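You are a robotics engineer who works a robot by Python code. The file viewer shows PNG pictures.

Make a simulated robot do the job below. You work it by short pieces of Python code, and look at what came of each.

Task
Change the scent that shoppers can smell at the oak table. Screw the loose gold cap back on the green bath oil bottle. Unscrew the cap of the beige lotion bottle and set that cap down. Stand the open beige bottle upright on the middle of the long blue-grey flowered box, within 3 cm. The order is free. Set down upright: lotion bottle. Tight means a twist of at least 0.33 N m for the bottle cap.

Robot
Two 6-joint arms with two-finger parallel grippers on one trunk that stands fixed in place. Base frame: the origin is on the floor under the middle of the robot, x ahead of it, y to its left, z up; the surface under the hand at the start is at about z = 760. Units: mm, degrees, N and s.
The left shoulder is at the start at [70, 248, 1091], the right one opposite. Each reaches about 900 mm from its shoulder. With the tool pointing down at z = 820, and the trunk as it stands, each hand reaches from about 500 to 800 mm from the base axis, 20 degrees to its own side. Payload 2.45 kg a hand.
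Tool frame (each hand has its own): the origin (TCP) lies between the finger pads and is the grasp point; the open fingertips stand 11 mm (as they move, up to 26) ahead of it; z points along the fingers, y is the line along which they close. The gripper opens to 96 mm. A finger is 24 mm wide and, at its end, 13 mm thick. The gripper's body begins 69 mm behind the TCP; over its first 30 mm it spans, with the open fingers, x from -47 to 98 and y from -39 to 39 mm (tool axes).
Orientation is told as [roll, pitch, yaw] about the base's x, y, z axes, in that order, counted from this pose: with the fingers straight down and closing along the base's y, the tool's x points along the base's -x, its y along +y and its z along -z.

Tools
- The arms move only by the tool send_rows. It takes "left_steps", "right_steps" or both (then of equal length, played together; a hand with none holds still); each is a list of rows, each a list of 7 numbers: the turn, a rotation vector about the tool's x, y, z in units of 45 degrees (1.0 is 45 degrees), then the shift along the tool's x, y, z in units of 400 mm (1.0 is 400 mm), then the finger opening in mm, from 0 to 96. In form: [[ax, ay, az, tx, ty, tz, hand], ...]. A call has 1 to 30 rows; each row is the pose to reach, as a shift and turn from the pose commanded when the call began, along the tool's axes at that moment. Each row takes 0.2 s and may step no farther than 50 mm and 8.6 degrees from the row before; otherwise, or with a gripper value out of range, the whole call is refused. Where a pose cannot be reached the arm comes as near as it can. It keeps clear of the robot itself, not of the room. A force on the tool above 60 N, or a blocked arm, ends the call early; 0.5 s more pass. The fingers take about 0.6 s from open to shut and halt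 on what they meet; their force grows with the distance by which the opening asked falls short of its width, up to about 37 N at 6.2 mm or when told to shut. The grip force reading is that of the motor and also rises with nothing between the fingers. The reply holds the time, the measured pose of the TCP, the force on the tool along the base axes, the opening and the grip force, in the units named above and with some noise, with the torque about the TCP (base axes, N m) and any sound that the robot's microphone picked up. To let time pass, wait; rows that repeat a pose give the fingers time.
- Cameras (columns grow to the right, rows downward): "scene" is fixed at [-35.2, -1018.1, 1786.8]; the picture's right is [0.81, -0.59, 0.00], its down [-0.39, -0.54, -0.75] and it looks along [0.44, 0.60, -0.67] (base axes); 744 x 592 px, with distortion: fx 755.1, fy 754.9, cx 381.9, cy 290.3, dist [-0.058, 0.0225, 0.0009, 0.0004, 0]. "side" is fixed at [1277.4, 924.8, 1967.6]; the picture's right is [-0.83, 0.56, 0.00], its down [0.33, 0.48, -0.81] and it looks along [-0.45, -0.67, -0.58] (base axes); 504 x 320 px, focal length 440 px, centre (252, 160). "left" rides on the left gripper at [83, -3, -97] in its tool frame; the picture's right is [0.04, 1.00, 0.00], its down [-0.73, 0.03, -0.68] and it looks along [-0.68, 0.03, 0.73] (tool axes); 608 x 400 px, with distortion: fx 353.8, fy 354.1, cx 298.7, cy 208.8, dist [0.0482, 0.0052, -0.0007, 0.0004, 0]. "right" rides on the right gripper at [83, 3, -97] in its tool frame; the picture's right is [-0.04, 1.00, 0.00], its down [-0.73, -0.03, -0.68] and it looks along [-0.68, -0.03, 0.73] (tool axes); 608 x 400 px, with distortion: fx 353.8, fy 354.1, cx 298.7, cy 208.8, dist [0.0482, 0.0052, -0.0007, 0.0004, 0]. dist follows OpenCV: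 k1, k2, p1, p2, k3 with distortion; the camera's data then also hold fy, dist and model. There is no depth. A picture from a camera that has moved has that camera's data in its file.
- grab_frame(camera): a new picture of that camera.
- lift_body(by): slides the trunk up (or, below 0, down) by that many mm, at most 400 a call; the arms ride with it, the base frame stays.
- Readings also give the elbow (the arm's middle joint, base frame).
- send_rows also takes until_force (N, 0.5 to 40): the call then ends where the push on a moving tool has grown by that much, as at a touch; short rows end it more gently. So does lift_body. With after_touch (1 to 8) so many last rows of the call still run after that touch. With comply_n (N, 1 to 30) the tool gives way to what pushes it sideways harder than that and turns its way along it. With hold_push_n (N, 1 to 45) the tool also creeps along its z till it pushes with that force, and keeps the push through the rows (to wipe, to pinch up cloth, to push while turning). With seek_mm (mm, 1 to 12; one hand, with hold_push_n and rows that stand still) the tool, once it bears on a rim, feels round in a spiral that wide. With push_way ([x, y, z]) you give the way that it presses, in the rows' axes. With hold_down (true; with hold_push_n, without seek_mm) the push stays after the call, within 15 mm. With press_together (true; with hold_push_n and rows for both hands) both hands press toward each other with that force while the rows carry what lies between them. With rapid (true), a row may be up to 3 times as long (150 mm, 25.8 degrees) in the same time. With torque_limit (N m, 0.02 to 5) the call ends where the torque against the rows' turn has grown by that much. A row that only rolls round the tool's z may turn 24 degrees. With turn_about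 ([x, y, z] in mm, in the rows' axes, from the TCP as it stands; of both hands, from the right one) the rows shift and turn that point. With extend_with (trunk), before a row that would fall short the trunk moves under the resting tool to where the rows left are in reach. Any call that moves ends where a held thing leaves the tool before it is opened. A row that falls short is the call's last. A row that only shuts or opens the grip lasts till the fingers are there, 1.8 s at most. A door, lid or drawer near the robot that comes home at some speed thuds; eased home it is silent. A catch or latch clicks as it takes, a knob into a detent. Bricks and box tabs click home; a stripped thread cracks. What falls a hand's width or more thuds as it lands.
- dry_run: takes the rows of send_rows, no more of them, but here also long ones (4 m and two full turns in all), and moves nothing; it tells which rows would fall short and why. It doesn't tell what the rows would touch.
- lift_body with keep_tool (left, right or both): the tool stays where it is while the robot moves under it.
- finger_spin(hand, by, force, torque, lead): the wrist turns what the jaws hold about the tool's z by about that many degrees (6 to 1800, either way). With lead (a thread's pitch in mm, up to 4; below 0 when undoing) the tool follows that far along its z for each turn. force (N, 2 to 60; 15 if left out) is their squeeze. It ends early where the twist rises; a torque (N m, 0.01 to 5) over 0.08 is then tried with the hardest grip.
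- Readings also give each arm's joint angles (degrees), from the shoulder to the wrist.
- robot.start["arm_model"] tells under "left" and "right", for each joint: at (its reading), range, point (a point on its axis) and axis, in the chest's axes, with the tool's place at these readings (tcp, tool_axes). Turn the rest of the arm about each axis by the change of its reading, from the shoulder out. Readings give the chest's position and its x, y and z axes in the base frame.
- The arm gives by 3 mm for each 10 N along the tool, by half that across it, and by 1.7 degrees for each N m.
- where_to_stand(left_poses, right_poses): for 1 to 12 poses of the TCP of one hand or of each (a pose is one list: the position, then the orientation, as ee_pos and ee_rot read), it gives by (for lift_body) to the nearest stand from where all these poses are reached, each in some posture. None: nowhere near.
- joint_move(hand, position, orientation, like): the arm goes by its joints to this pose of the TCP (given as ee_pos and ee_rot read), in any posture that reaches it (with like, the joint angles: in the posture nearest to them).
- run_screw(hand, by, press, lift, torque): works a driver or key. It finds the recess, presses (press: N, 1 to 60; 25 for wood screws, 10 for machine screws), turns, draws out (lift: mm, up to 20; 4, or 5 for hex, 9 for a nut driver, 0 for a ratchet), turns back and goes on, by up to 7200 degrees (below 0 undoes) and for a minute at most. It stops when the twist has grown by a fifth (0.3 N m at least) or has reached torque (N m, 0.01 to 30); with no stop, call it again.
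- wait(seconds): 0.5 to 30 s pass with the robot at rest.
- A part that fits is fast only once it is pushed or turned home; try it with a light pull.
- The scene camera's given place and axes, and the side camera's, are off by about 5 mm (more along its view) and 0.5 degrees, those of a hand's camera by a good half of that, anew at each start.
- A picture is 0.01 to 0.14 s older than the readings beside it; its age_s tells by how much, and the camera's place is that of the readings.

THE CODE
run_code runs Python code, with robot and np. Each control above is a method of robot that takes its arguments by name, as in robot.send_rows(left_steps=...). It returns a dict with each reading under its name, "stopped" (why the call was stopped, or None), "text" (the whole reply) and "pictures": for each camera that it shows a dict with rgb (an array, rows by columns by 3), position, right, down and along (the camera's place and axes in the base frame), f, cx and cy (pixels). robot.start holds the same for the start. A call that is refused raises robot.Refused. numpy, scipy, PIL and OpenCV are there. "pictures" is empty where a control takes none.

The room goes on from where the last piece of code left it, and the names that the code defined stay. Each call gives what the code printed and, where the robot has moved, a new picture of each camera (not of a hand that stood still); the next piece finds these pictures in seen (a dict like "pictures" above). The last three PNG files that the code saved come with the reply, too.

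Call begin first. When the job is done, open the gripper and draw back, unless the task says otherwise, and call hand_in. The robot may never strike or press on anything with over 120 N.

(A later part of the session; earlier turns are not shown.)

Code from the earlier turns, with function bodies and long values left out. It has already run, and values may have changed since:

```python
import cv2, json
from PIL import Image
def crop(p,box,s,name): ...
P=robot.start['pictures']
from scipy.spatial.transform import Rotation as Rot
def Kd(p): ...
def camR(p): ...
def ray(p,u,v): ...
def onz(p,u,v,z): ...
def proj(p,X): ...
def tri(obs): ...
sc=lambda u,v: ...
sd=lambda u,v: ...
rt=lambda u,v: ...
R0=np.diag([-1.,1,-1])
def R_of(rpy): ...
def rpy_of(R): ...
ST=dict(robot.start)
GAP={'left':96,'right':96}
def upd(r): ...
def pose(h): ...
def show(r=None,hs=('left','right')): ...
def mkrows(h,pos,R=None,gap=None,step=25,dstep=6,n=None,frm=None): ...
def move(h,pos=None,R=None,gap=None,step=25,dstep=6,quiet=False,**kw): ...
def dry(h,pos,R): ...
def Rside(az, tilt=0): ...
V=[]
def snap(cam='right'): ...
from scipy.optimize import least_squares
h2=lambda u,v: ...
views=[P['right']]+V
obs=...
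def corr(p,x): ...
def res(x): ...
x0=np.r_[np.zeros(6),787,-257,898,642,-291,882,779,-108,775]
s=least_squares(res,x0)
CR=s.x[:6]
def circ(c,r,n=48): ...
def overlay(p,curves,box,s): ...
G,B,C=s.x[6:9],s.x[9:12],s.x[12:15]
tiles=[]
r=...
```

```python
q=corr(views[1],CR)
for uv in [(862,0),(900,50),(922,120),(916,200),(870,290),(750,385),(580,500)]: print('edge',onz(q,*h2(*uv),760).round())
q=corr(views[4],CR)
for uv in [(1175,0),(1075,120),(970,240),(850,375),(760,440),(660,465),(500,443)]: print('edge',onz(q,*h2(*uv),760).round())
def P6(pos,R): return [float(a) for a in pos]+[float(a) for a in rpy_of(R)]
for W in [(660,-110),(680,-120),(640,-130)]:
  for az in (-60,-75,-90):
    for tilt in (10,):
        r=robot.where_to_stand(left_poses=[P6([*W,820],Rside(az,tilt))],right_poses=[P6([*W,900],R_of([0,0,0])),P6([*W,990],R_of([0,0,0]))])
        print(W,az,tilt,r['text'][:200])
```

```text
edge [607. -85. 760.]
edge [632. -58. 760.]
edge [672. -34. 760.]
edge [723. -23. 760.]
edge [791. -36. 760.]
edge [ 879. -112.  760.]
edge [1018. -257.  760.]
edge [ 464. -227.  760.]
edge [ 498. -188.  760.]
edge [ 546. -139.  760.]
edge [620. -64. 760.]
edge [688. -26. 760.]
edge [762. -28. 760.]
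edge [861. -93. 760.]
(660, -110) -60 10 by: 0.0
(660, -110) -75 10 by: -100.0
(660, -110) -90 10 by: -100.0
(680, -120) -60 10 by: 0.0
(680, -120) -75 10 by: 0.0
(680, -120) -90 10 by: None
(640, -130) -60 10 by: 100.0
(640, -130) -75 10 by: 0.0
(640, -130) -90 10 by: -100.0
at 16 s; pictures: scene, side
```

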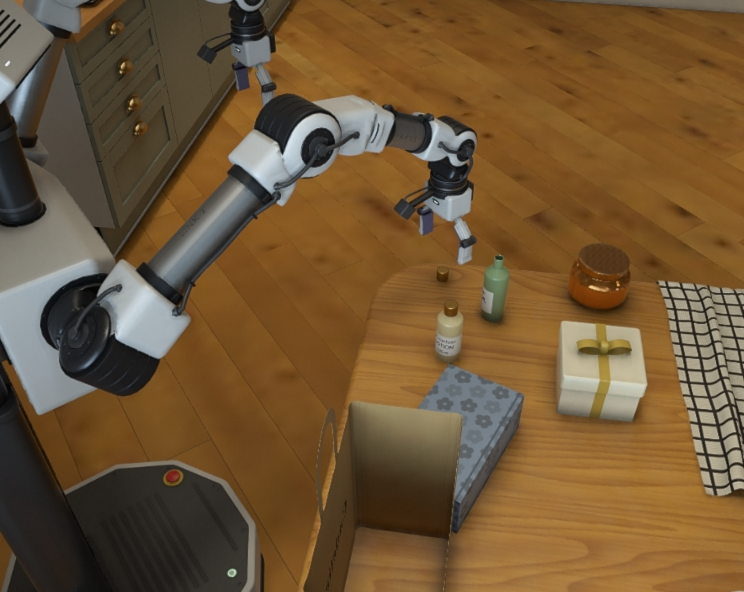

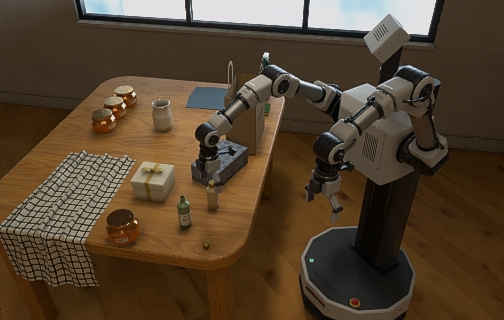

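```python
AM=robot.start['arm_model']
def fk(h,q,dz=0,pts=False):
    m=AM[h]; Rr=np.eye(3); t=np.zeros(3); PT=[]
    for i in range(7):
        a=np.array(m['axis'][i],float); p=np.array(m['point'][i],float)
        PT.append(Rr@p+t)
        if np.linalg.norm(a)<.5: continue
        Ri=Rot.from_rotvec(a/np.linalg.norm(a)*(q[i]-m['at'][i]),degrees=True).as_matrix()
        t=t+Rr@(p-Ri@p); Rr=Rr@Ri
    Ca=np.array(robot.start['chest axes']).T; c=np.array(robot.start['chest position'])+[0,0,dz]
    pos=Ca@(Rr@np.array(m['tcp'])+t)+c; R=Ca@Rr@np.array(m['tool_axes']).T
    if pts: return [(Ca@a+c).round() for a in PT]+[pos.round()]
    return pos,R
print(fk('right',ST['right_joint angles']),ST['right_ee_pos'],ST['chest position'])
idx=[0,1,3,4,5,6]
def ik(h,pos,R,dz=0,seeds=None,n=12):
    rg=np.array(AM[h]['range'])[idx]; rng=np.random.default_rng(0); out=[]
    if seeds is None: seeds=[np.r_[rng.uniform(60,160),0,rng.uniform(30,100),rng.uniform(-160,160),rng.uniform(-100,100),rng.uniform(-160,160)] for _ in range(n)]
    for s0 in seeds:
        def f(x):
            q=np.zeros(7);q[idx]=x;p,Rr=fk(h,q,dz); return np.r_[p-pos,3*Rot.from_matrix(Rr@R.T).as_rotvec(degrees=True)]
        s=least_squares(f,np.clip(s0,rg[:,0]+.1,rg[:,1]-.1),bounds=(rg[:,0],rg[:,1]),max_nfev=60)
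        if s.cost<.5 and not any(np.abs(s.x-o).max()<2 for o in out): out.append(s.x)
    return [np.insert(o,2,0).round(0) for o in out]
for dz in (0,-100):
  for az in (-50,-60,-75):
    print(dz,az,ik('left',np.array([660,-120,820]),Rside(az,10),dz,n=8))
for dz in (0,-100):
    for z in (790,900,990): print(dz,z,ik('right',np.array([660,-120,z]),R0,dz,seeds=[[125,-5,60,0,-60,0]]))
```

```text
(array([ 685.51595058, -200.58119051,  962.58633324]), array([[-1.00000396, -0.00149668,  0.0060055 ],
       [-0.00152878,  0.9999827 , -0.00578602],
       [-0.00599658, -0.00579155, -0.9999884 ]])) [689.3, -199.7, 958.6] [4.3, 0.7, 1089.8]
0 -50 []
0 -60 []
0 -75 [array([  97.,  -19.,    0.,   66.,  -64.,   66., -151.]), array([ 97., -19.,   0.,  66., 116., -66.,  29.])]
-100 -50 []
-100 -60 []
-100 -75 [array([ 112.,  -21.,    0.,   77.,  -63.,   69., -146.]), array([112., -21.,   0.,  77., 117., -69.,  34.])]
0 790 [array([111., -14.,   0.,  66.,   7., -45.,   8.])]
0 900 [array([123., -14.,   0.,  69.,  10., -54.,   6.])]
0 990 [array([130., -14.,   0.,  66.,  10., -64.,   6.])]
-100 790 [array([122., -14.,   0.,  69.,  10., -53.,   7.])]
-100 900 [array([131., -14.,   0.,  65.,  10., -66.,   6.])]
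-100 990 [array([135., -13.,   0.,  56.,   9., -79.,   7.])]
at 16 s; pictures: none, as the robot has not moved
```

```python
move('right',[660,-120,960],R0,gap=24)
move('right',[660,-120,810],R0)
TIP24=snap()
r=move('right',[660,-120,775],R0,step=5,until_force=3)
print(r['text'])
Tt=snap()
move('right',[660,-120,960],R0)
crop(Tt,(150,60,450,300),4,'a.png')
```

```text
right [660.7, -121.7, 961.4] [-0.1, 0.0, 0.1] F [-0.4, -0.8, -0.8] M [0.01, 0.0, 0.01] gap 23.7 gf 0.1 J [129.3, -14.1, 0.0, 68.3, 10.2, -60.2, 5.8] elb [372.7, -159.2, 1295.4]
right [658.1, -116.9, 809.5] [0.0, 0.1, 0.1] F [-0.2, 0.9, -0.8] M [0.01, -0.05, 0.03] gap 23.7 gf 0.1 J [114.7, -14.6, 0.0, 68.6, 8.6, -45.4, 7.2] elb [414.9, -153.0, 1213.5]
STOPPED: stopped in row 7 (right hand): the force on the tool changed by as much as was asked; the commanded pose now lies on the row's line, as far along as the tool got
right [659.3, -121.3, 786.3] [0.0, 0.1, 0.1] F [0.3, -0.1, 0.2] M [0.01, 0.0, 0.01] gap 23.7 gf 0.2 J [112.1, -14.0, 0.0, 67.8, 7.6, -43.7, 7.4] elb [419.9, -158.3, 1194.8]
time_s: 20.8
left_ee_pos: [563.6, 248.9, 1109.0]
left_ee_rot: [0.0, 0.1, 0.0]
left_ft_force: [-0.7, 0.0, -0.1]
left_moment: [0.03, 0.03, 0.0]
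left_finger_gap: 95.9
left_gripper_force: 0.1
left_joint angles: [154.2, 0.0, 0.0, 88.0, 0.0, -66.1, 0.0]
left_elbow: [262.9, 249.1, 1416.2]
right_ee_pos: [659.3, -121.3, 786.3]
right_ee_rot: [0.0, 0.1, 0.1]
right_ft_force: [0.3, -0.1, 0.2]
right_moment: [0.01, 0.0, 0.01]
right_finger_gap: 23.7
right_gripper_force: 0.2
right_joint angles: [112.1, -14.0, 0.0, 67.8, 7.6, -43.7, 7.4]
right_elbow: [419.9, -158.3, 1194.8]
right joints allow a turn about the tool's z of: [160.0, -180.0]
trunk travel left (down, up): [-575.0, 265.0]
chest position: [4.4, 1.1, 1089.7]
chest axes: [[1.0, 0.0, -0.0044], [0.0, 1.0, -0.0005], [0.0044, 0.0005, 1.0]]
stopped in row 7 (right hand): the force on the tool changed by as much as was asked; the commanded pose now lies on the row's line, as far along as the tool got
right [662.3, -121.5, 960.1] [0.1, -0.1, -0.3] F [0.2, -0.4, 0.3] M [0.02, 0.05, 0.01] gap 23.7 gf 0.1 J [128.7, -14.0, 0.0, 67.6, 10.0, -60.3, 6.4] elb [377.4, -157.2, 1295.2]
at 23 s; pictures: scene, right, side, a.png
```

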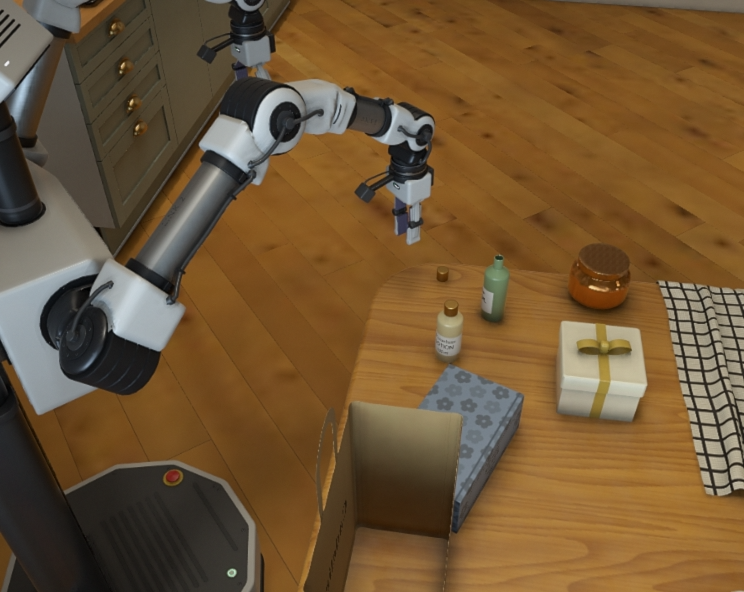

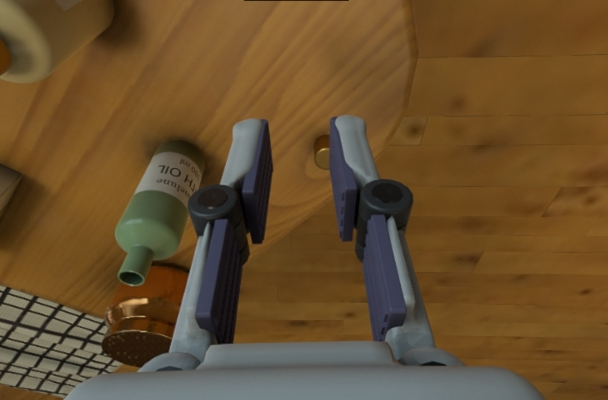

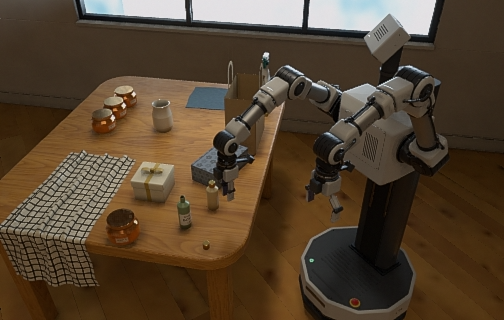

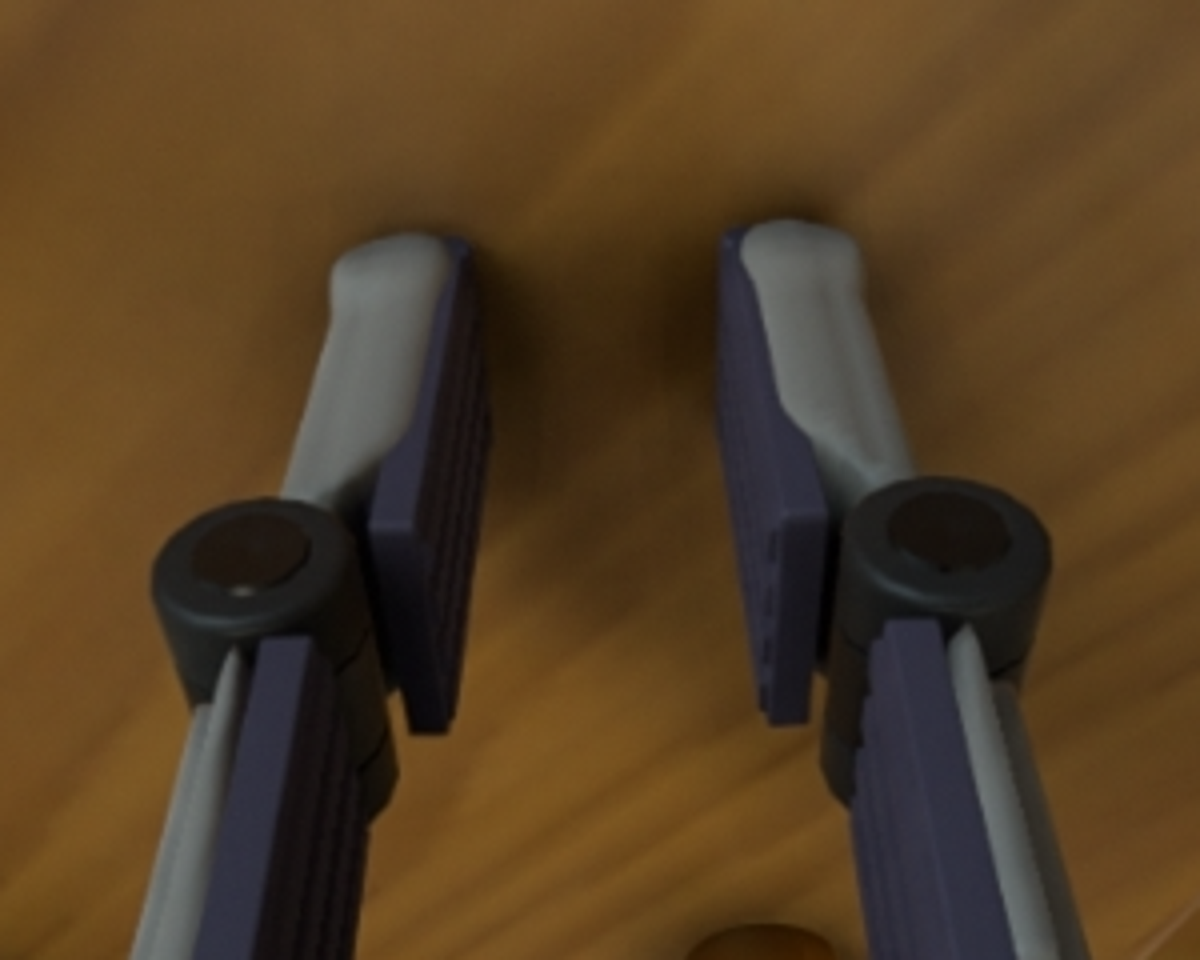

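```python
for i in range(3):
    upd(robot.wait(seconds=0.5)); print(ST['right_ee_pos'],ST['right_ee_rot'],ST['chest position'])
def snap(cam='right'):
    p=robot.grab_frame(camera=cam)['pictures'][cam]
    if cam in('left','right'): p['tcp']=pose(cam)
    return p
S=snap(); p,R=S['tcp']
print('cam in tool',R.T@(S['position']-p), (R.T@camR(S)).round(4))
for c in (np.zeros(6),CR):
    q=corr(S,c)
    print([proj(q,p+R@np.array([x,y,25.5])).round(1) for x in (12,-12) for y in (-11.85,11.85)])
im=overlay(corr(S,CR),[[p+R@np.array([x,y,z]) for x in (12,-12) for y in (-11.85,11.85) for z in np.arange(25.5,-20,-3)]],(220,100,380,260),7)
Image.fromarray(im).save('a.png')
```

```text
[662.2, -121.6, 960.0] [0.1, -0.1, -0.3] [4.1, 1.1, 1089.8]
[662.3, -121.6, 959.8] [0.1, -0.1, -0.3] [4.1, 1.1, 1089.8]
[662.3, -121.6, 959.8] [0.1, -0.1, -0.3] [4.2, 1.1, 1089.8]
cam in tool [ 81.26506787   6.0406239  -95.63158268] [[-4.130e-02 -7.330e-01 -6.790e-01]
 [ 9.991e-01 -3.040e-02 -2.790e-02]
 [-2.000e-04 -6.796e-01  7.336e-01]]
[array([259.6, 128. ]), array([321.3, 125.8]), array([266.1, 177.7]), array([321.1, 175.9])]
[array([261.2, 117.7]), array([323.9, 115.6]), array([267.3, 168.8]), array([323. , 167.1])]
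at 24 s; pictures: scene, side, a.png
```

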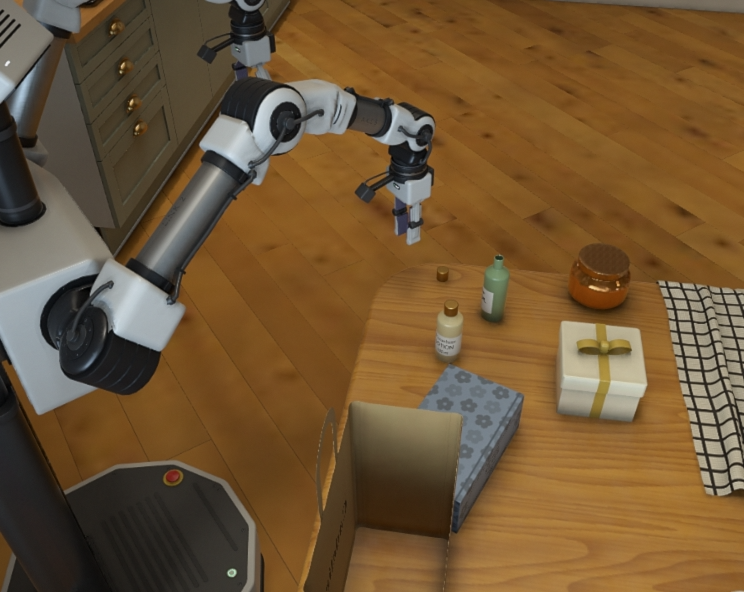

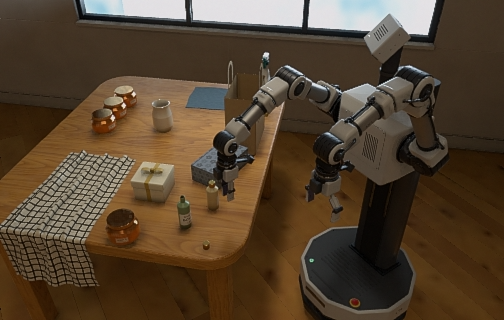

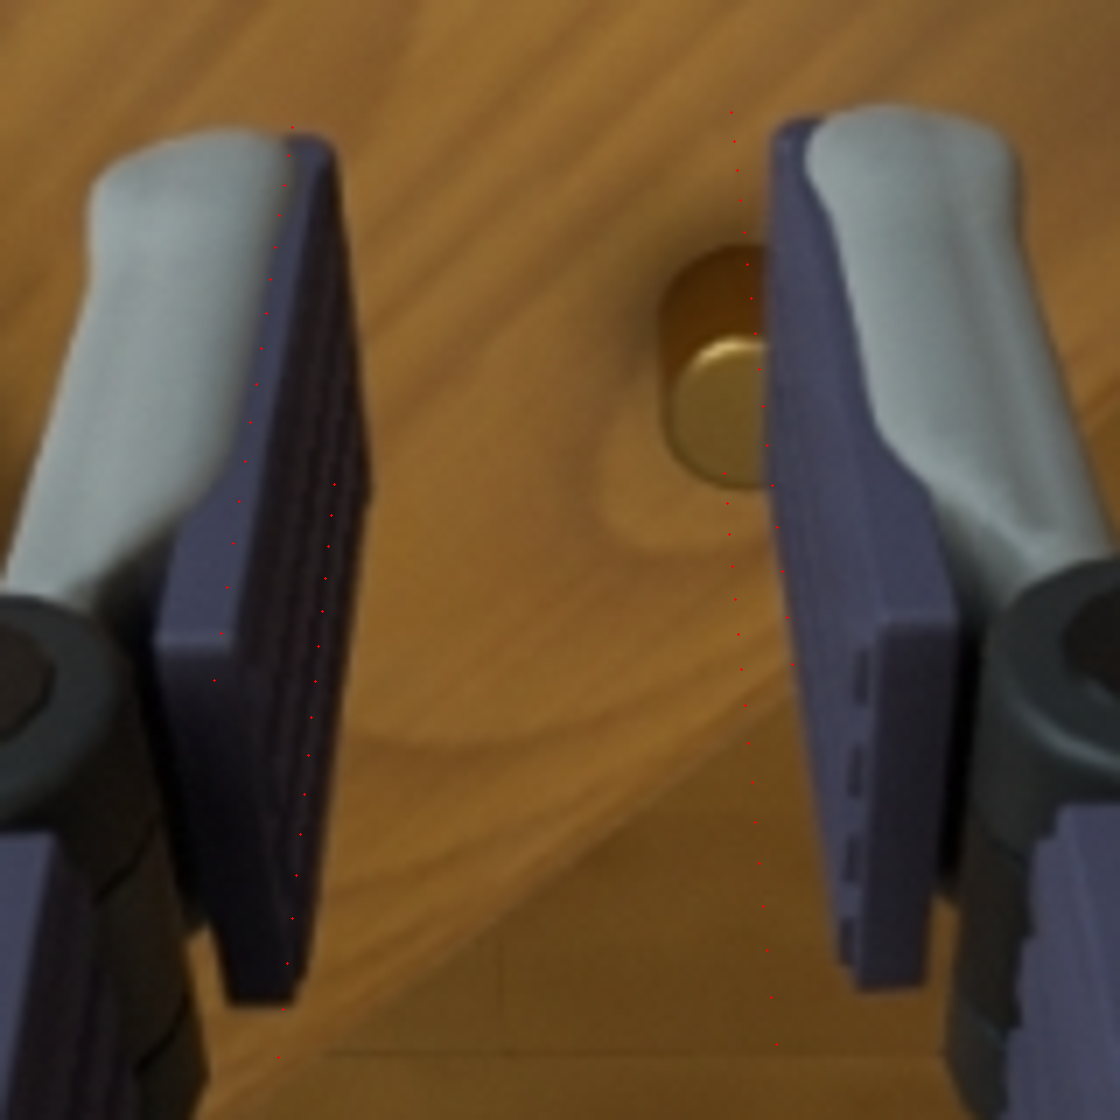

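```python
TC=[([491.6,-419.7,1160.8],[0.1,0,0]),([577.5,-229.0,1101.0],[0.1,0.1,0]),([600.1,-179.6,1022.9],[0,0.1,0.1]),([690.1,-128.8,998.9],[0.2,-0.4,-70.3]),([691.3,-331.8,1017.2],[0.2,-0.2,70.1]),([689.3,-199.7,958.6],[-0.3,0,0.1])]
RC=np.array([[-0.04,1,0],[-0.73,-0.03,-0.68],[-0.68,-0.03,0.73]]).T
for v,(p,e) in zip(views,TC):
    R=R_of(e); print((R.T@(v['position']-np.array(p))).round(1), Rot.from_matrix((R.T@camR(v))@(R_of(TC[0][1]).T@camR(views[0])).T).as_rotvec(degrees=True).round(2), v['age_s'])
for i in range(3):
    S=snap(); print(S['position'],S['right'],S['along'])
r=robot.send_rows(right_steps=[[0,0,0,0,0,0,24]]); upd(r); print(r['right_ee_pos'],r['right_ee_rot'],{k:v['position'] for k,v in r['pictures'].items()})
```

```text
[ 83.9   3.4 -95.9] [0. 0. 0.] 0.036
[ 81.9   4.3 -96.8] [-0.09 -0.06 -0.01] 0.02
[ 81.9   3.5 -97. ] [-0.12  0.05  0.2 ] 0.03
[ 83.8   4.5 -96.8] [-0.23 -0.03 -0.03] 0.048
[ 80.6   2.5 -97.1] [-0.1  -0.18  0.08] 0.049
[ 82.4   6.3 -96.3] [-0.08 -0.25  0.2 ] 0.033
[ 580.9 -115.3 1055.3] [0.0465 0.9989 0.002 ] [ 0.6801 -0.0302 -0.7325]
[ 580.9 -115.3 1055.3] [0.0465 0.9989 0.002 ] [ 0.6801 -0.0302 -0.7325]
[ 580.9 -115.3 1055.3] [0.0465 0.9989 0.002 ] [ 0.6801 -0.0302 -0.7325]
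[662.3, -121.6, 959.8] [0.1, -0.1, -0.3] {}
at 25 s; pictures: scene, side
```

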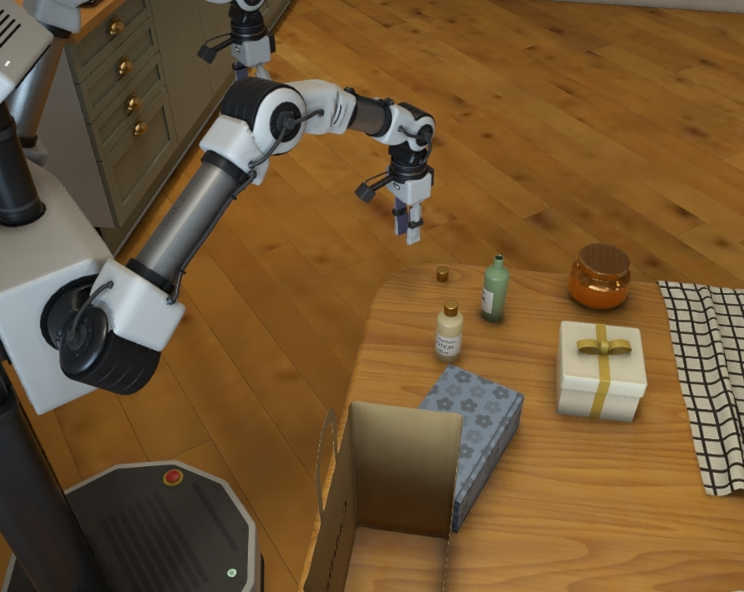

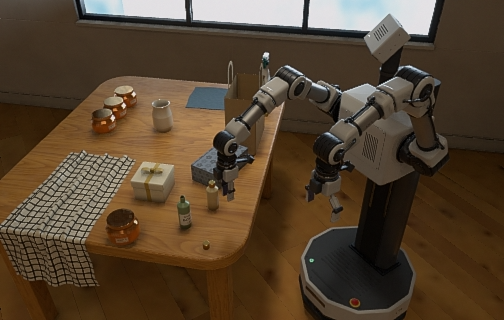

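```python
def mount(sgn):
    a=np.radians(42.8); M=np.array([[0,1,0],[-np.cos(a),0,-np.sin(a)],[-np.sin(a),0,np.cos(a)]]).T
    Z=Rot.from_euler('z',2.3*sgn,degrees=True).as_matrix(); return Z@np.array([83,0,-96.8]),Z@M
MT={'right':mount(1),'left':mount(-1)}
def tp_of(p,h):
    t,M=MT[h]; R=camR(p)@M.T; return np.array(p['position'])-R@t,R
for v,(p,e) in zip(views,TC):
    a,R=tp_of(v,'right'); print((a-p).round(1),(rpy_of(R)-e).round(2))
a,R=tp_of(P['left'],'left'); print(a,rpy_of(R))
LAST={}
def snap(cam='right'):
    p=robot.grab_frame(camera=cam)['pictures'][cam]
    if cam in MT: p['tcp']=tp_of(p,cam)
    LAST[cam]=p
    return p
def tpose(h): return snap(h)['tcp']
def move(h,pos=None,R=None,gap=None,step=25,dstep=6,quiet=False,fine=0,tol=0.5,**kw):
    if gap is not None: GAP[h]=gap
    frm=tpose(h)
    if pos is None: pos=frm[0]
    if R is None: R=frm[1]
    pos=np.array(pos,float)
    while True:
        rows=mkrows(h,pos,R,None,step,dstep,frm=frm)
        last=len(rows)<=30
        r=upd(robot.send_rows(**{h+'_steps':rows[:30]},**kw))
        frm=tpose(h)
        if last or r['stopped']: break
    for i in range(fine):
        if r['stopped']: break
        if np.linalg.norm(frm[0]-pos)<tol and np.linalg.norm(Rot.from_matrix(frm[1].T@R).as_rotvec(degrees=True))<0.3: break
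        rows=mkrows(h,pos,R,None,step,dstep,frm=frm)
        r=upd(robot.send_rows(**{h+'_steps':rows+rows[-1:]})); frm=tpose(h)
    if not quiet: show(r,(h,)); print('   cam-TCP',frm[0].round(1),rpy_of(frm[1]).round(1))
    return r
def rel(h,d,gap=None,step=10,quiet=False,**kw):
    # relative shift in base axes from the commanded pose
    if gap is not None: GAP[h]=gap
    p,R=pose(h); rows=mkrows(h,p+np.array(d,float),R,None,step)
    r=upd(robot.send_rows(**{h+'_steps':rows},**kw))
    if not quiet:
        show(r,(h,)); a,b=tpose(h); print('   cam-TCP',a.round(1),rpy_of(b).round(1))
    return r
def grip(h,g,n=1):
    GAP[h]=g; r=upd(robot.send_rows(**{h+'_steps':[[0,0,0,0,0,0,float(g)]]*n})); show(r,(h,)); return r
move('right',[645,-277,965],R0,gap=50)
move('right',[645,-277,925],R0,fine=2)
S=snap(); q=corr(S,CR)
u,v=proj(q,B).round().astype(int)
Image.fromarray(overlay(q,[circ(B,12)],(u-80,v-70,u+80,v+90),6)).save('a.png'); print(u,v)
```

```text
[-1.2  0.1 -1.1] [-0.08  0.14  0.1 ]
[ 0.9  1.1 -0.1] [0.02 0.08 0.12]
[ 0.7  0.2 -0.1] [ 0.05  0.19 -0.1 ]
[ 1.2  1.5 -0.2] [0.15 0.1  0.13]
[1.5 2.  0.3] [ 0.02 -0.05  0.03]
[ 0.7  2.9 -0.3] [ 0.01 -0.11 -0.1 ]
[ 562.76210342  248.03828947 1109.52858086] [ 0.04077552 -0.0180876   0.02656271]
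right [642.1, -276.1, 966.5] [0.4, 0.0, 0.1] F [0.4, 0.1, -0.4] M [0.0, 0.04, 0.05] gap 49.6 gf 0.0 J [133.6, 3.6, 0.0, 78.1, -2.5, -55.2, -1.2] elb [364.2, -273.1, 1330.6]
   cam-TCP [ 642.9 -275.9  966.2] [ 0.3 -0.   0.1]
right [646.7, -280.4, 923.6] [-0.4, 0.3, 0.0] F [0.3, 0.6, 0.1] M [0.0, -0.01, -0.02] gap 49.6 gf 0.1 J [129.4, 3.7, 0.0, 78.4, -3.5, -51.0, -0.7] elb [379.2, -274.1, 1304.2]
   cam-TCP [ 645.8 -278.8  924.6] [-0.4  0.2  0.1]
305 130
at 29 s; pictures: scene, right, side, a.png
```

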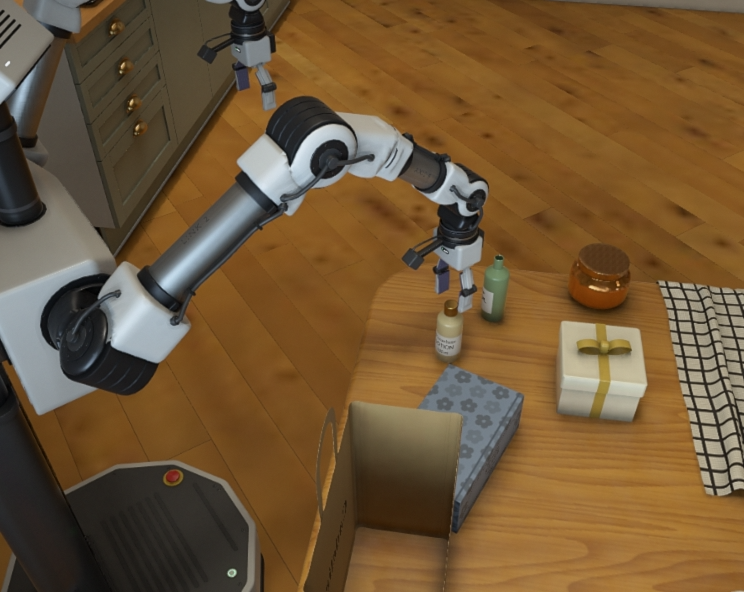

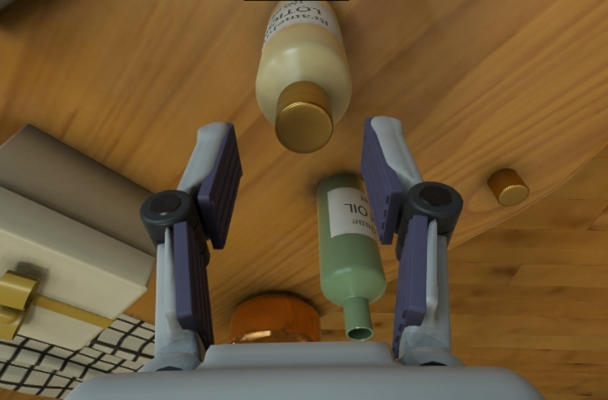

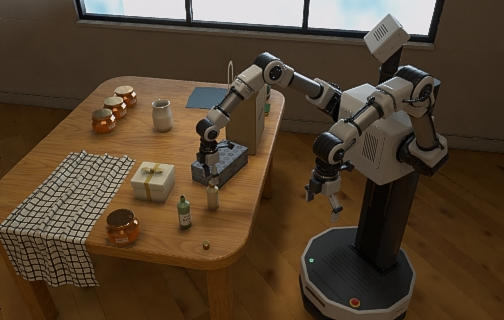

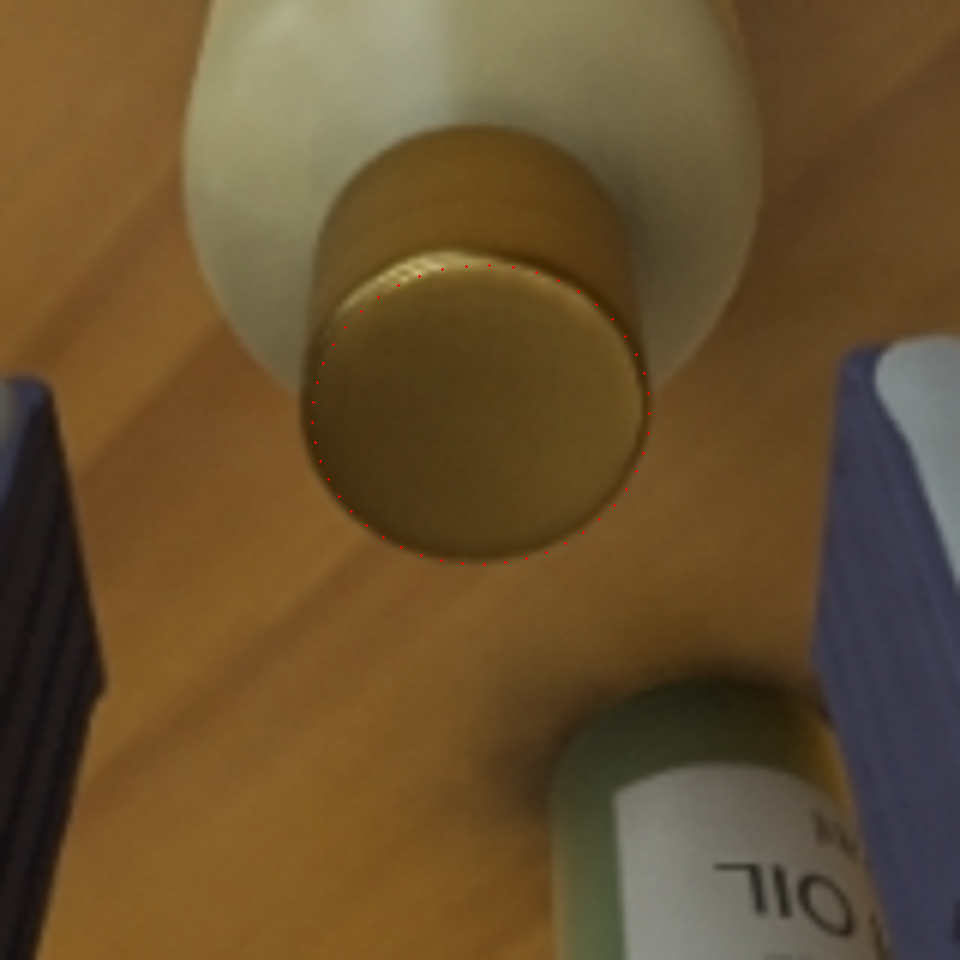

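```python
def onplane(p,u,v,x0,n):
    o,r=ray(p,u,v); n=np.array(n,float); return o+r*((np.array(x0)-o)@n)/(r@n)
cv=lambda a,b:(u-80+(a+.5)/6-.5,v-70+(b+.5)/6-.5)
print('cap bottom near',onplane(q,*cv(472,125),B-[12.3,0,0],[1,0,0]))
print('body L/R',onz(q,*cv(184,150),853),onz(q,*cv(762,170),853))
W=np.array([660,-118.])
RL=Rside(-75,10)
for back,z in ((200,900),(120,840),(0,818)):
    print(ik('left',np.r_[W,z]-back*RL[:,2]*[1,1,0],RL,0,seeds=[[97,-10,66,116,-66,29]]))
print(dry('left',np.r_[W,950]-200*RL[:,2]*[1,1,0],RL))
```

```text
cap bottom near [ 632.76375683 -277.35180826  866.9922331 ]
body L/R [ 640.26633608 -300.94605697  853.        ] [ 643.37053605 -253.63655484  853.        ]
[array([115.,   3.,   0.,  95.,  98., -75.,  19.])]
[array([105.,  -7.,   0.,  84., 108., -75.,  20.])]
[array([ 97., -19.,   0.,  66., 115., -67.,  29.])]
every row is in reach
at 29 s; pictures: scene, side
```

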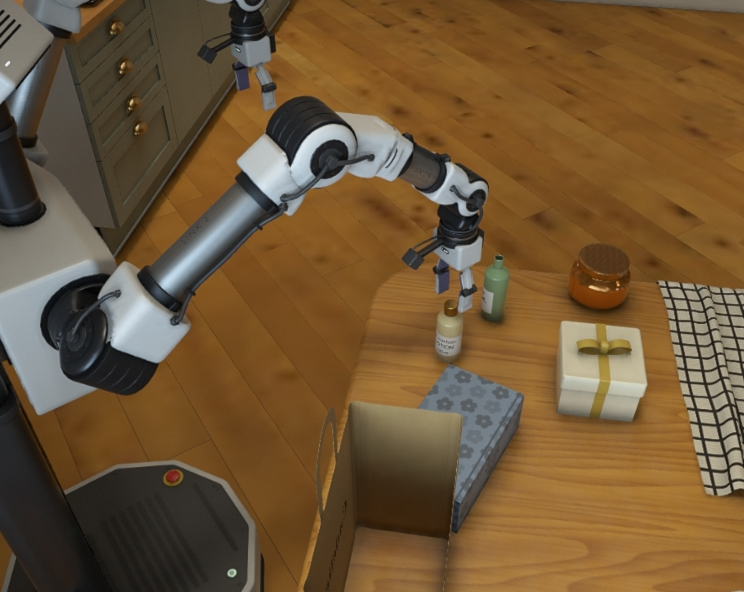

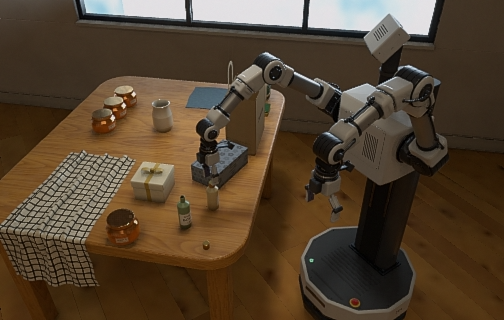

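```python
ZH=np.array([np.cos(np.radians(-75)),np.sin(np.radians(-75)),0])
move('left',np.r_[W,950]-200*ZH,RL,step=25,dstep=6)
move('left',np.r_[W,850]-150*ZH,RL)
```

```text
left [612.9, 76.3, 948.1] [-1.7, 80.0, 103.4] F [-1.0, -0.1, -0.1] M [-0.01, 0.02, 0.01] gap 95.9 gf 0.1 J [121.8, 4.0, 0.0, 99.1, 96.3, -74.4, 22.0] elb [403.5, 274.9, 1261.4]
   cam-TCP [609.9  75.8 948.8] [ -1.9  80.  103.2]
left [621.4, 27.8, 851.5] [-0.3, 79.9, 104.7] F [0.9, -0.6, -0.1] M [0.01, 0.01, 0.01] gap 95.9 gf 0.0 J [107.7, -3.4, 0.0, 89.3, 104.5, -75.8, 18.1] elb [436.8, 226.3, 1174.8]
   cam-TCP [619.   25.8 851.2] [  0.4  80.  105.3]
at 35 s; pictures: scene, left, side
```

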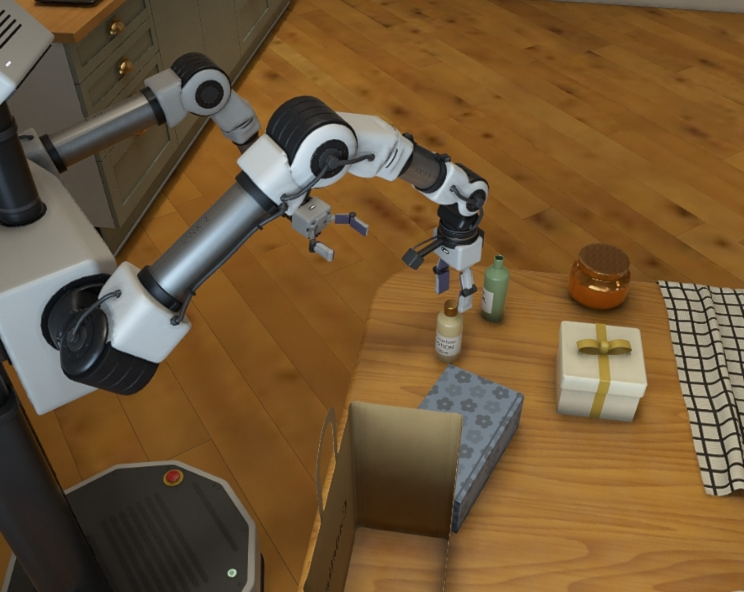

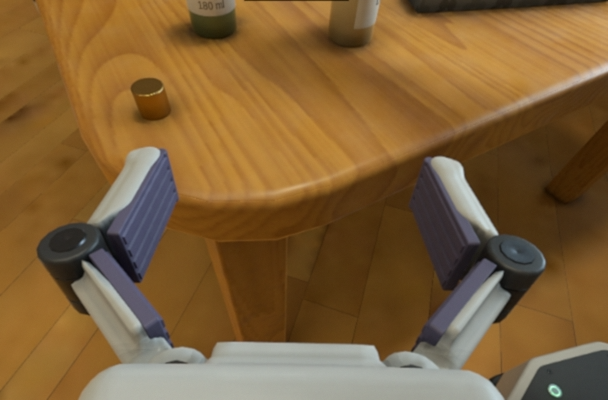

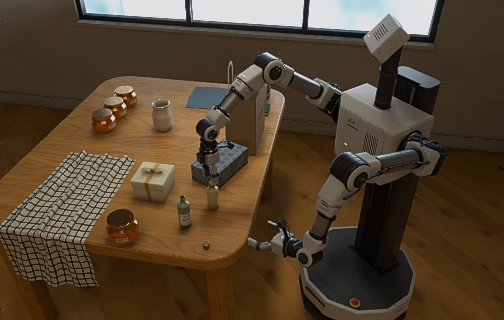

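```python
def fine(h,pos,R,it=4,tol=0.6,g=0.6):
    pos=np.array(pos,float)
    for i in range(it):
        p,Rc=tpose(h); e=pos-p; er=Rot.from_matrix(Rc.T@R).as_rotvec(degrees=True)
        if np.linalg.norm(e)<tol and np.linalg.norm(er)<0.35: break
        row=list(g*er/45)+list(g*(Rc.T@e)/400)+[float(GAP[h])]
        r=upd(robot.send_rows(**{h+'_steps':[row]}))
        if r['stopped']: print(r['stopped']); break
    p,Rc=tpose(h); print(h,'fine',p.round(1),rpy_of(Rc).round(1),'F',ST[h+'_ft_force'])
move('right',[645,-277.3,896.5],R0,step=8); fine('right',[645,-277.3,896.5],R0)
grip('right',32); grip('right',0,2)
print(tpose('right')[0])
```

```text
right [642.5, -279.9, 894.1] [0.0, 0.1, 0.2] F [0.0, -0.8, -0.6] M [-0.01, 0.0, 0.01] gap 49.6 gf 0.2 J [127.2, 3.8, 0.0, 79.7, -3.1, -47.2, -1.0] elb [389.0, -272.7, 1293.7]
   cam-TCP [ 643.7 -277.9  896.1] [ 0.  -0.1  0.1]
right fine [ 646.  -277.2  897.8] [0.1 0.  0.1] F [-0.9, -0.4, -0.3]
right [644.6, -279.1, 897.8] [0.1, 0.1, 0.1] F [1.3, 0.4, 0.7] M [0.0, 0.01, 0.03] gap 31.8 gf 0.1 J [127.0, 3.7, 0.0, 79.0, -2.8, -47.9, -1.1] elb [387.7, -273.1, 1293.0]
right [644.4, -279.5, 897.9] [0.1, 0.2, 0.1] F [0.0, 0.5, -0.3] M [0.0, 0.0, 0.0] gap 25.7 gf 37.2 J [127.0, 3.8, 0.0, 78.9, -2.9, -48.0, -1.1] elb [385.7, -273.1, 1290.9]
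[ 644.32796583 -278.34476071  897.02689535]
at 40 s; pictures: scene, right, side
```

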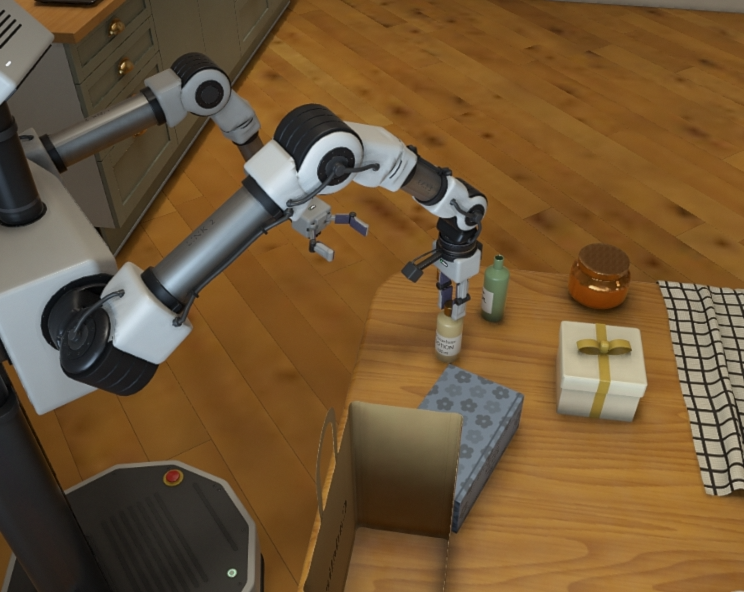

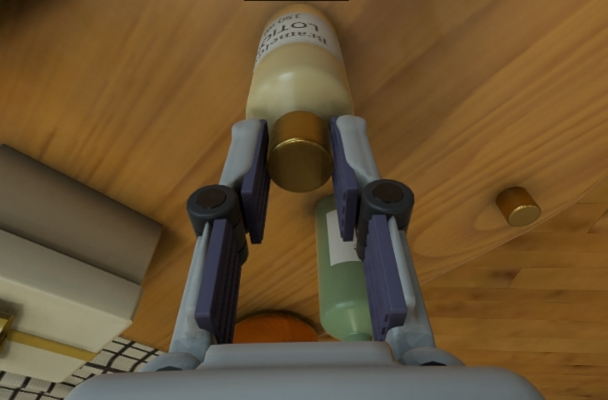

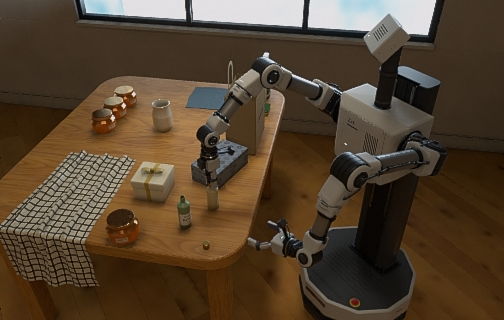

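```python
rel('right',[0,0,25],step=8)
upd(robot.wait(seconds=1)); show(None,('right',))
move('right',[*W,920],R0,step=20); fine('right',[*W,905],R0,g=0.8)
r=rel('right',[0,0,-14],step=2,until_force=2.5)
upd(robot.wait(seconds=1)); show(None,('right',))
```

```text
right [644.5, -277.4, 922.1] [0.2, 0.2, 0.1] F [0.2, -0.2, -1.1] M [0.01, -0.01, 0.05] gap 25.7 gf 36.9 J [129.5, 3.7, 0.0, 78.7, -2.9, -50.7, -1.1] elb [380.3, -273.3, 1307.0]
   cam-TCP [ 644.3 -277.8  922.2] [0.2 0.3 0. ]
right [644.7, -277.5, 921.7] [0.2, 0.2, 0.1] F [0.3, -0.6, -1.5] M [0.02, -0.02, 0.0] gap 25.7 gf 36.7 J [129.4, 3.7, 0.0, 78.7, -2.9, -50.6, -1.1] elb [380.3, -273.3, 1307.0]
right [660.6, -116.4, 918.0] [-0.1, -0.2, 0.0] F [-1.0, -0.3, -2.4] M [0.04, 0.01, 0.0] gap 25.7 gf 37.2 J [126.0, -14.9, 0.0, 70.0, 10.4, -55.1, 6.2] elb [378.8, -151.2, 1277.4]
   cam-TCP [ 659.7 -116.3  918.1] [-0.1 -0.2  0. ]
right fine [ 660.  -119.3  904.9] [ 0.   0.4 -0.4] F [-1.0, -0.1, -1.4]
STOPPED: stopped in row 6 (right hand): the force on the tool changed by as much as was asked; the commanded pose now lies on the row's line, as far along as the tool got
right [659.5, -119.6, 897.3] [0.1, 0.3, -0.6] F [0.5, -0.1, 0.4] M [0.07, -0.02, -0.01] gap 25.7 gf 36.8 J [123.9, -14.4, 0.0, 70.0, 10.2, -53.5, 6.4] elb [387.9, -155.1, 1266.6]
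   cam-TCP [ 661.9 -119.   897.7] [ 0.2  0.3 -0.6]
right [659.6, -119.6, 897.3] [0.1, 0.3, -0.6] F [0.6, 0.3, -0.5] M [0.02, -0.01, -0.01] gap 25.7 gf 37.4 J [123.9, -14.4, 0.0, 70.0, 10.2, -53.5, 6.4] elb [387.9, -155.1, 1266.6]
at 50 s; pictures: scene, right, side
```

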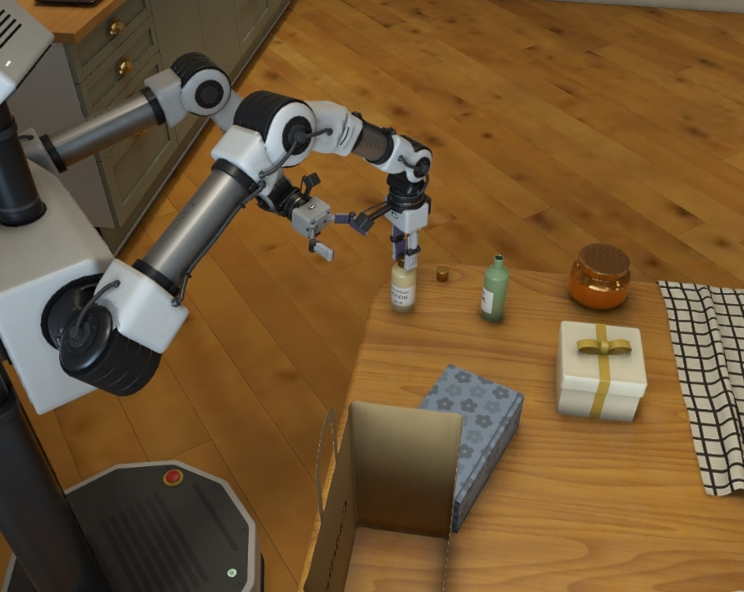

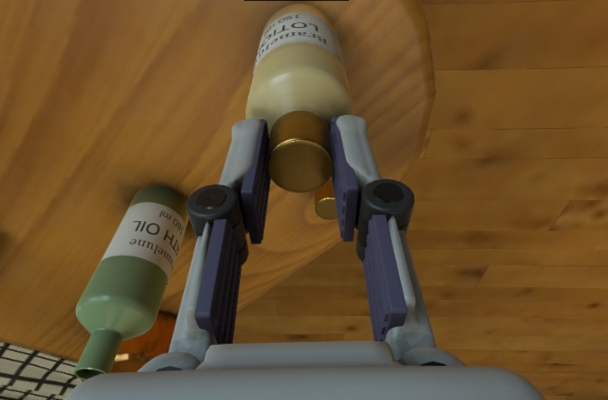

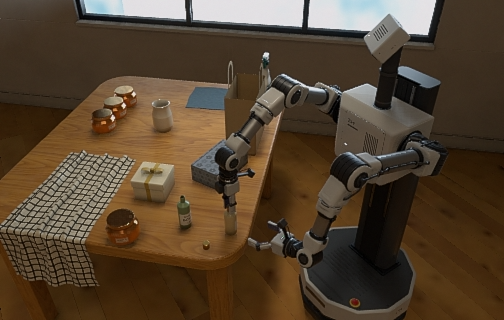

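```python
grip('right',44)
Bw=np.array([662,-119.])
move('left',np.r_[Bw,822]-80*ZH,RL,step=15)
fine('left',np.r_[Bw,818]-60*ZH,RL,g=0.8,it=3)
L1=snap('left')
Image.fromarray(overlay(L1,[circ([*Bw,760.5],23.5),circ([*Bw,818],23.5)],(150,0,450,250),4)).save('a.png')
```

```text
right [659.5, -119.6, 897.5] [0.2, 0.5, -0.5] F [0.0, -0.4, -0.5] M [0.0, 0.0, -0.03] gap 44.2 gf 0.0 J [123.9, -14.5, 0.0, 70.0, 10.2, -53.6, 6.4] elb [388.0, -155.1, 1264.1]
left [641.8, -44.3, 821.6] [0.0, 80.0, 104.9] F [-0.7, 0.1, 0.2] M [-0.02, 0.0, -0.01] gap 95.9 gf 0.0 J [101.7, -11.7, 0.0, 78.5, 111.5, -72.7, 22.3] elb [437.6, 171.7, 1136.5]
   cam-TCP [642.2 -44.5 822.9] [ -0.5  80.1 104.4]
left fine [646.4 -61.5 817.8] [  0.9  79.9 105.8] F [-0.4, 0.9, -0.4]
at 54 s; pictures: scene, right, left, side, a.png
```

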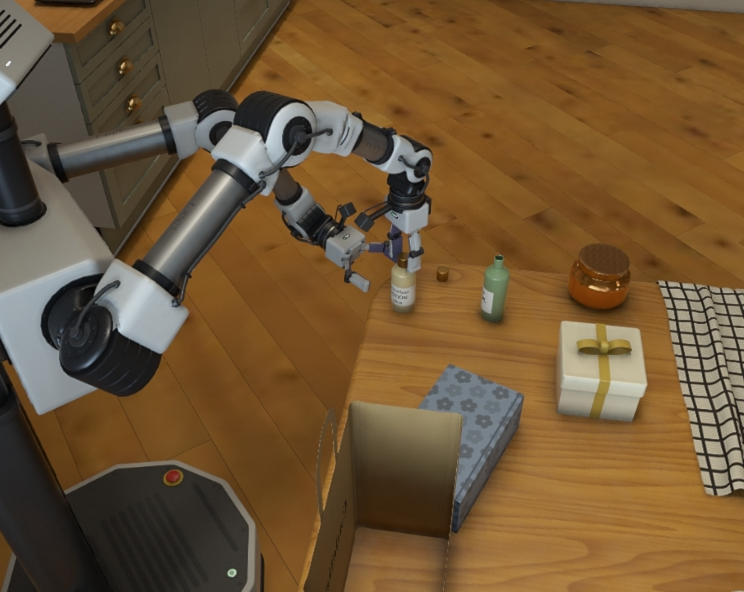

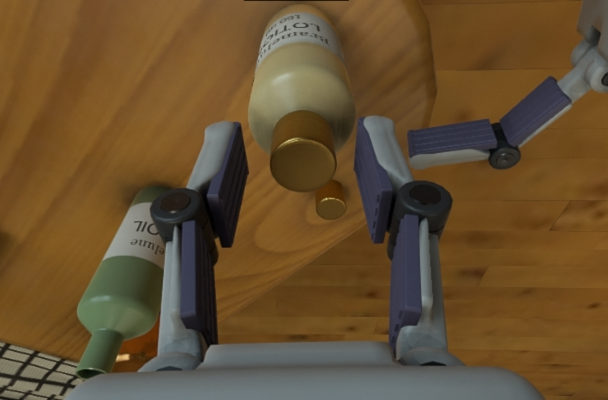

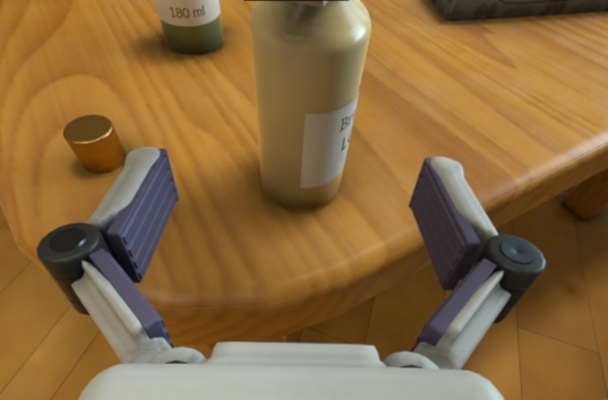

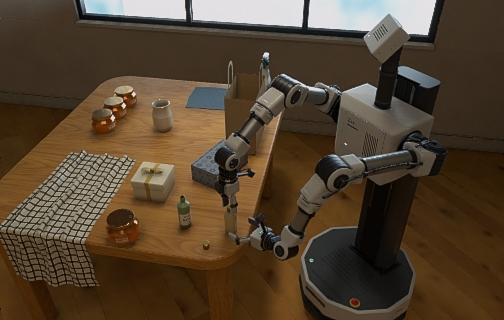

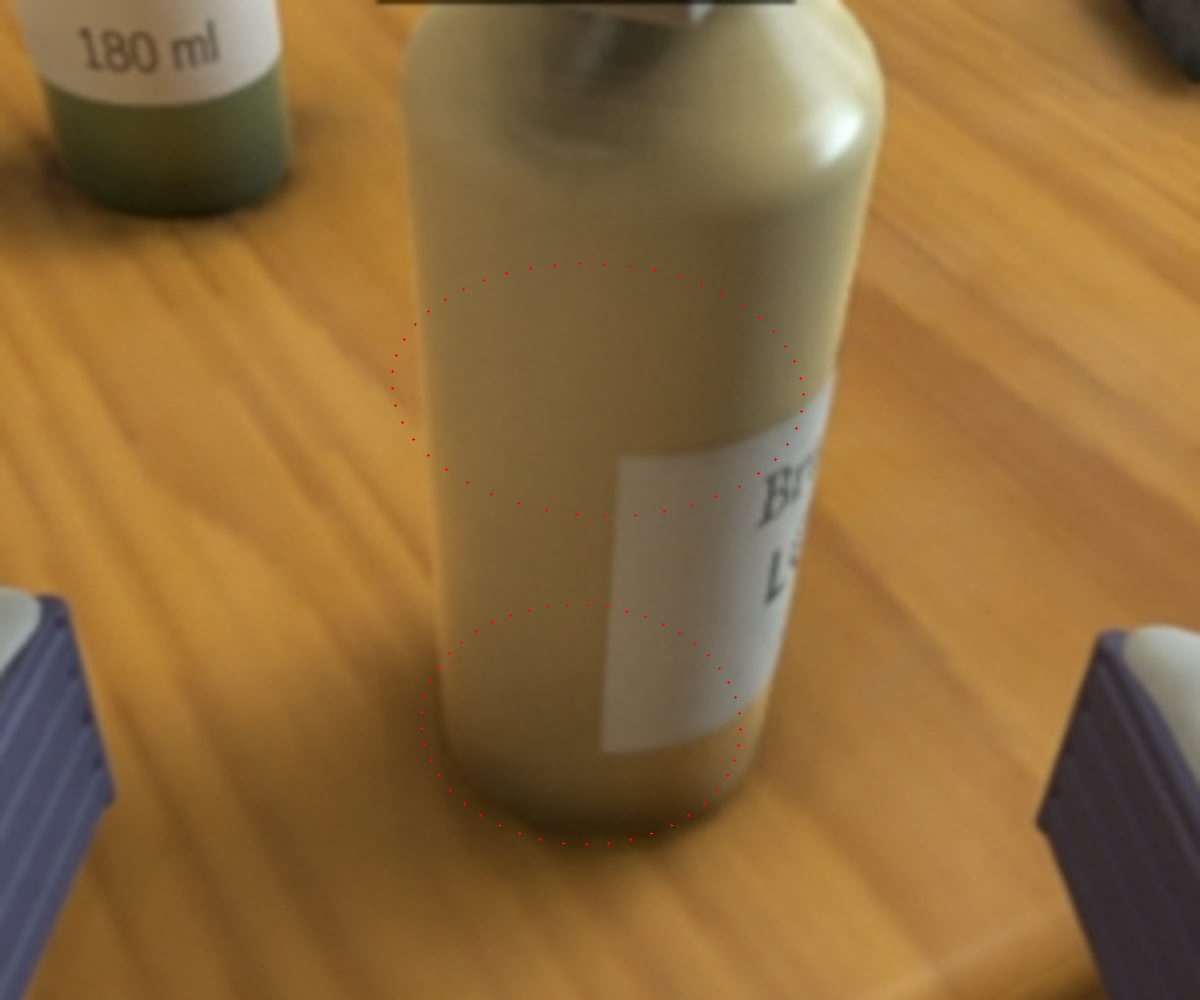

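```python
p,R=L1['tcp']
padobs={(12,-48,11):(166.5,148.5),(12,48,11):(424.5,157.5),(-12,-48,11):(178.5,199),(-12,48,11):(409,205.5)}
for k,o in padobs.items(): print(k,proj(L1,p+R@np.array(k)).round(1),o)
q=corr(views[5],CR);pp,RR=tp_of(views[5],'right')
for k in padobs: print('right',k,proj(q,pp+RR@np.array(k)).round(1))
print('right obs (163,144.5) (439,134.5) (180,196) (425,188)')
print('cap',proj(L1,C),'beige',proj(L1,[*Bw,760.5]))
crop(L1,(40,90,200,210),6,'a.png')
```

```text
(12, -48, 11) [164.3 144.8] (166.5, 148.5)
(12, 48, 11) [433.1 154. ] (424.5, 157.5)
(-12, -48, 11) [177.6 196.4] (178.5, 199)
(-12, 48, 11) [415.2 203.5] (409, 205.5)
right (12, -48, 11) [164.6 143.4]
right (12, 48, 11) [437.5 135. ]
right (-12, -48, 11) [182.4 194.4]
right (-12, 48, 11) [422.8 187.8]
right obs (163,144.5) (439,134.5) (180,196) (425,188)
cap [ 76.06295206 124.16121241] beige [294.88126801 178.67149069]
at 54 s; pictures: a.png
```

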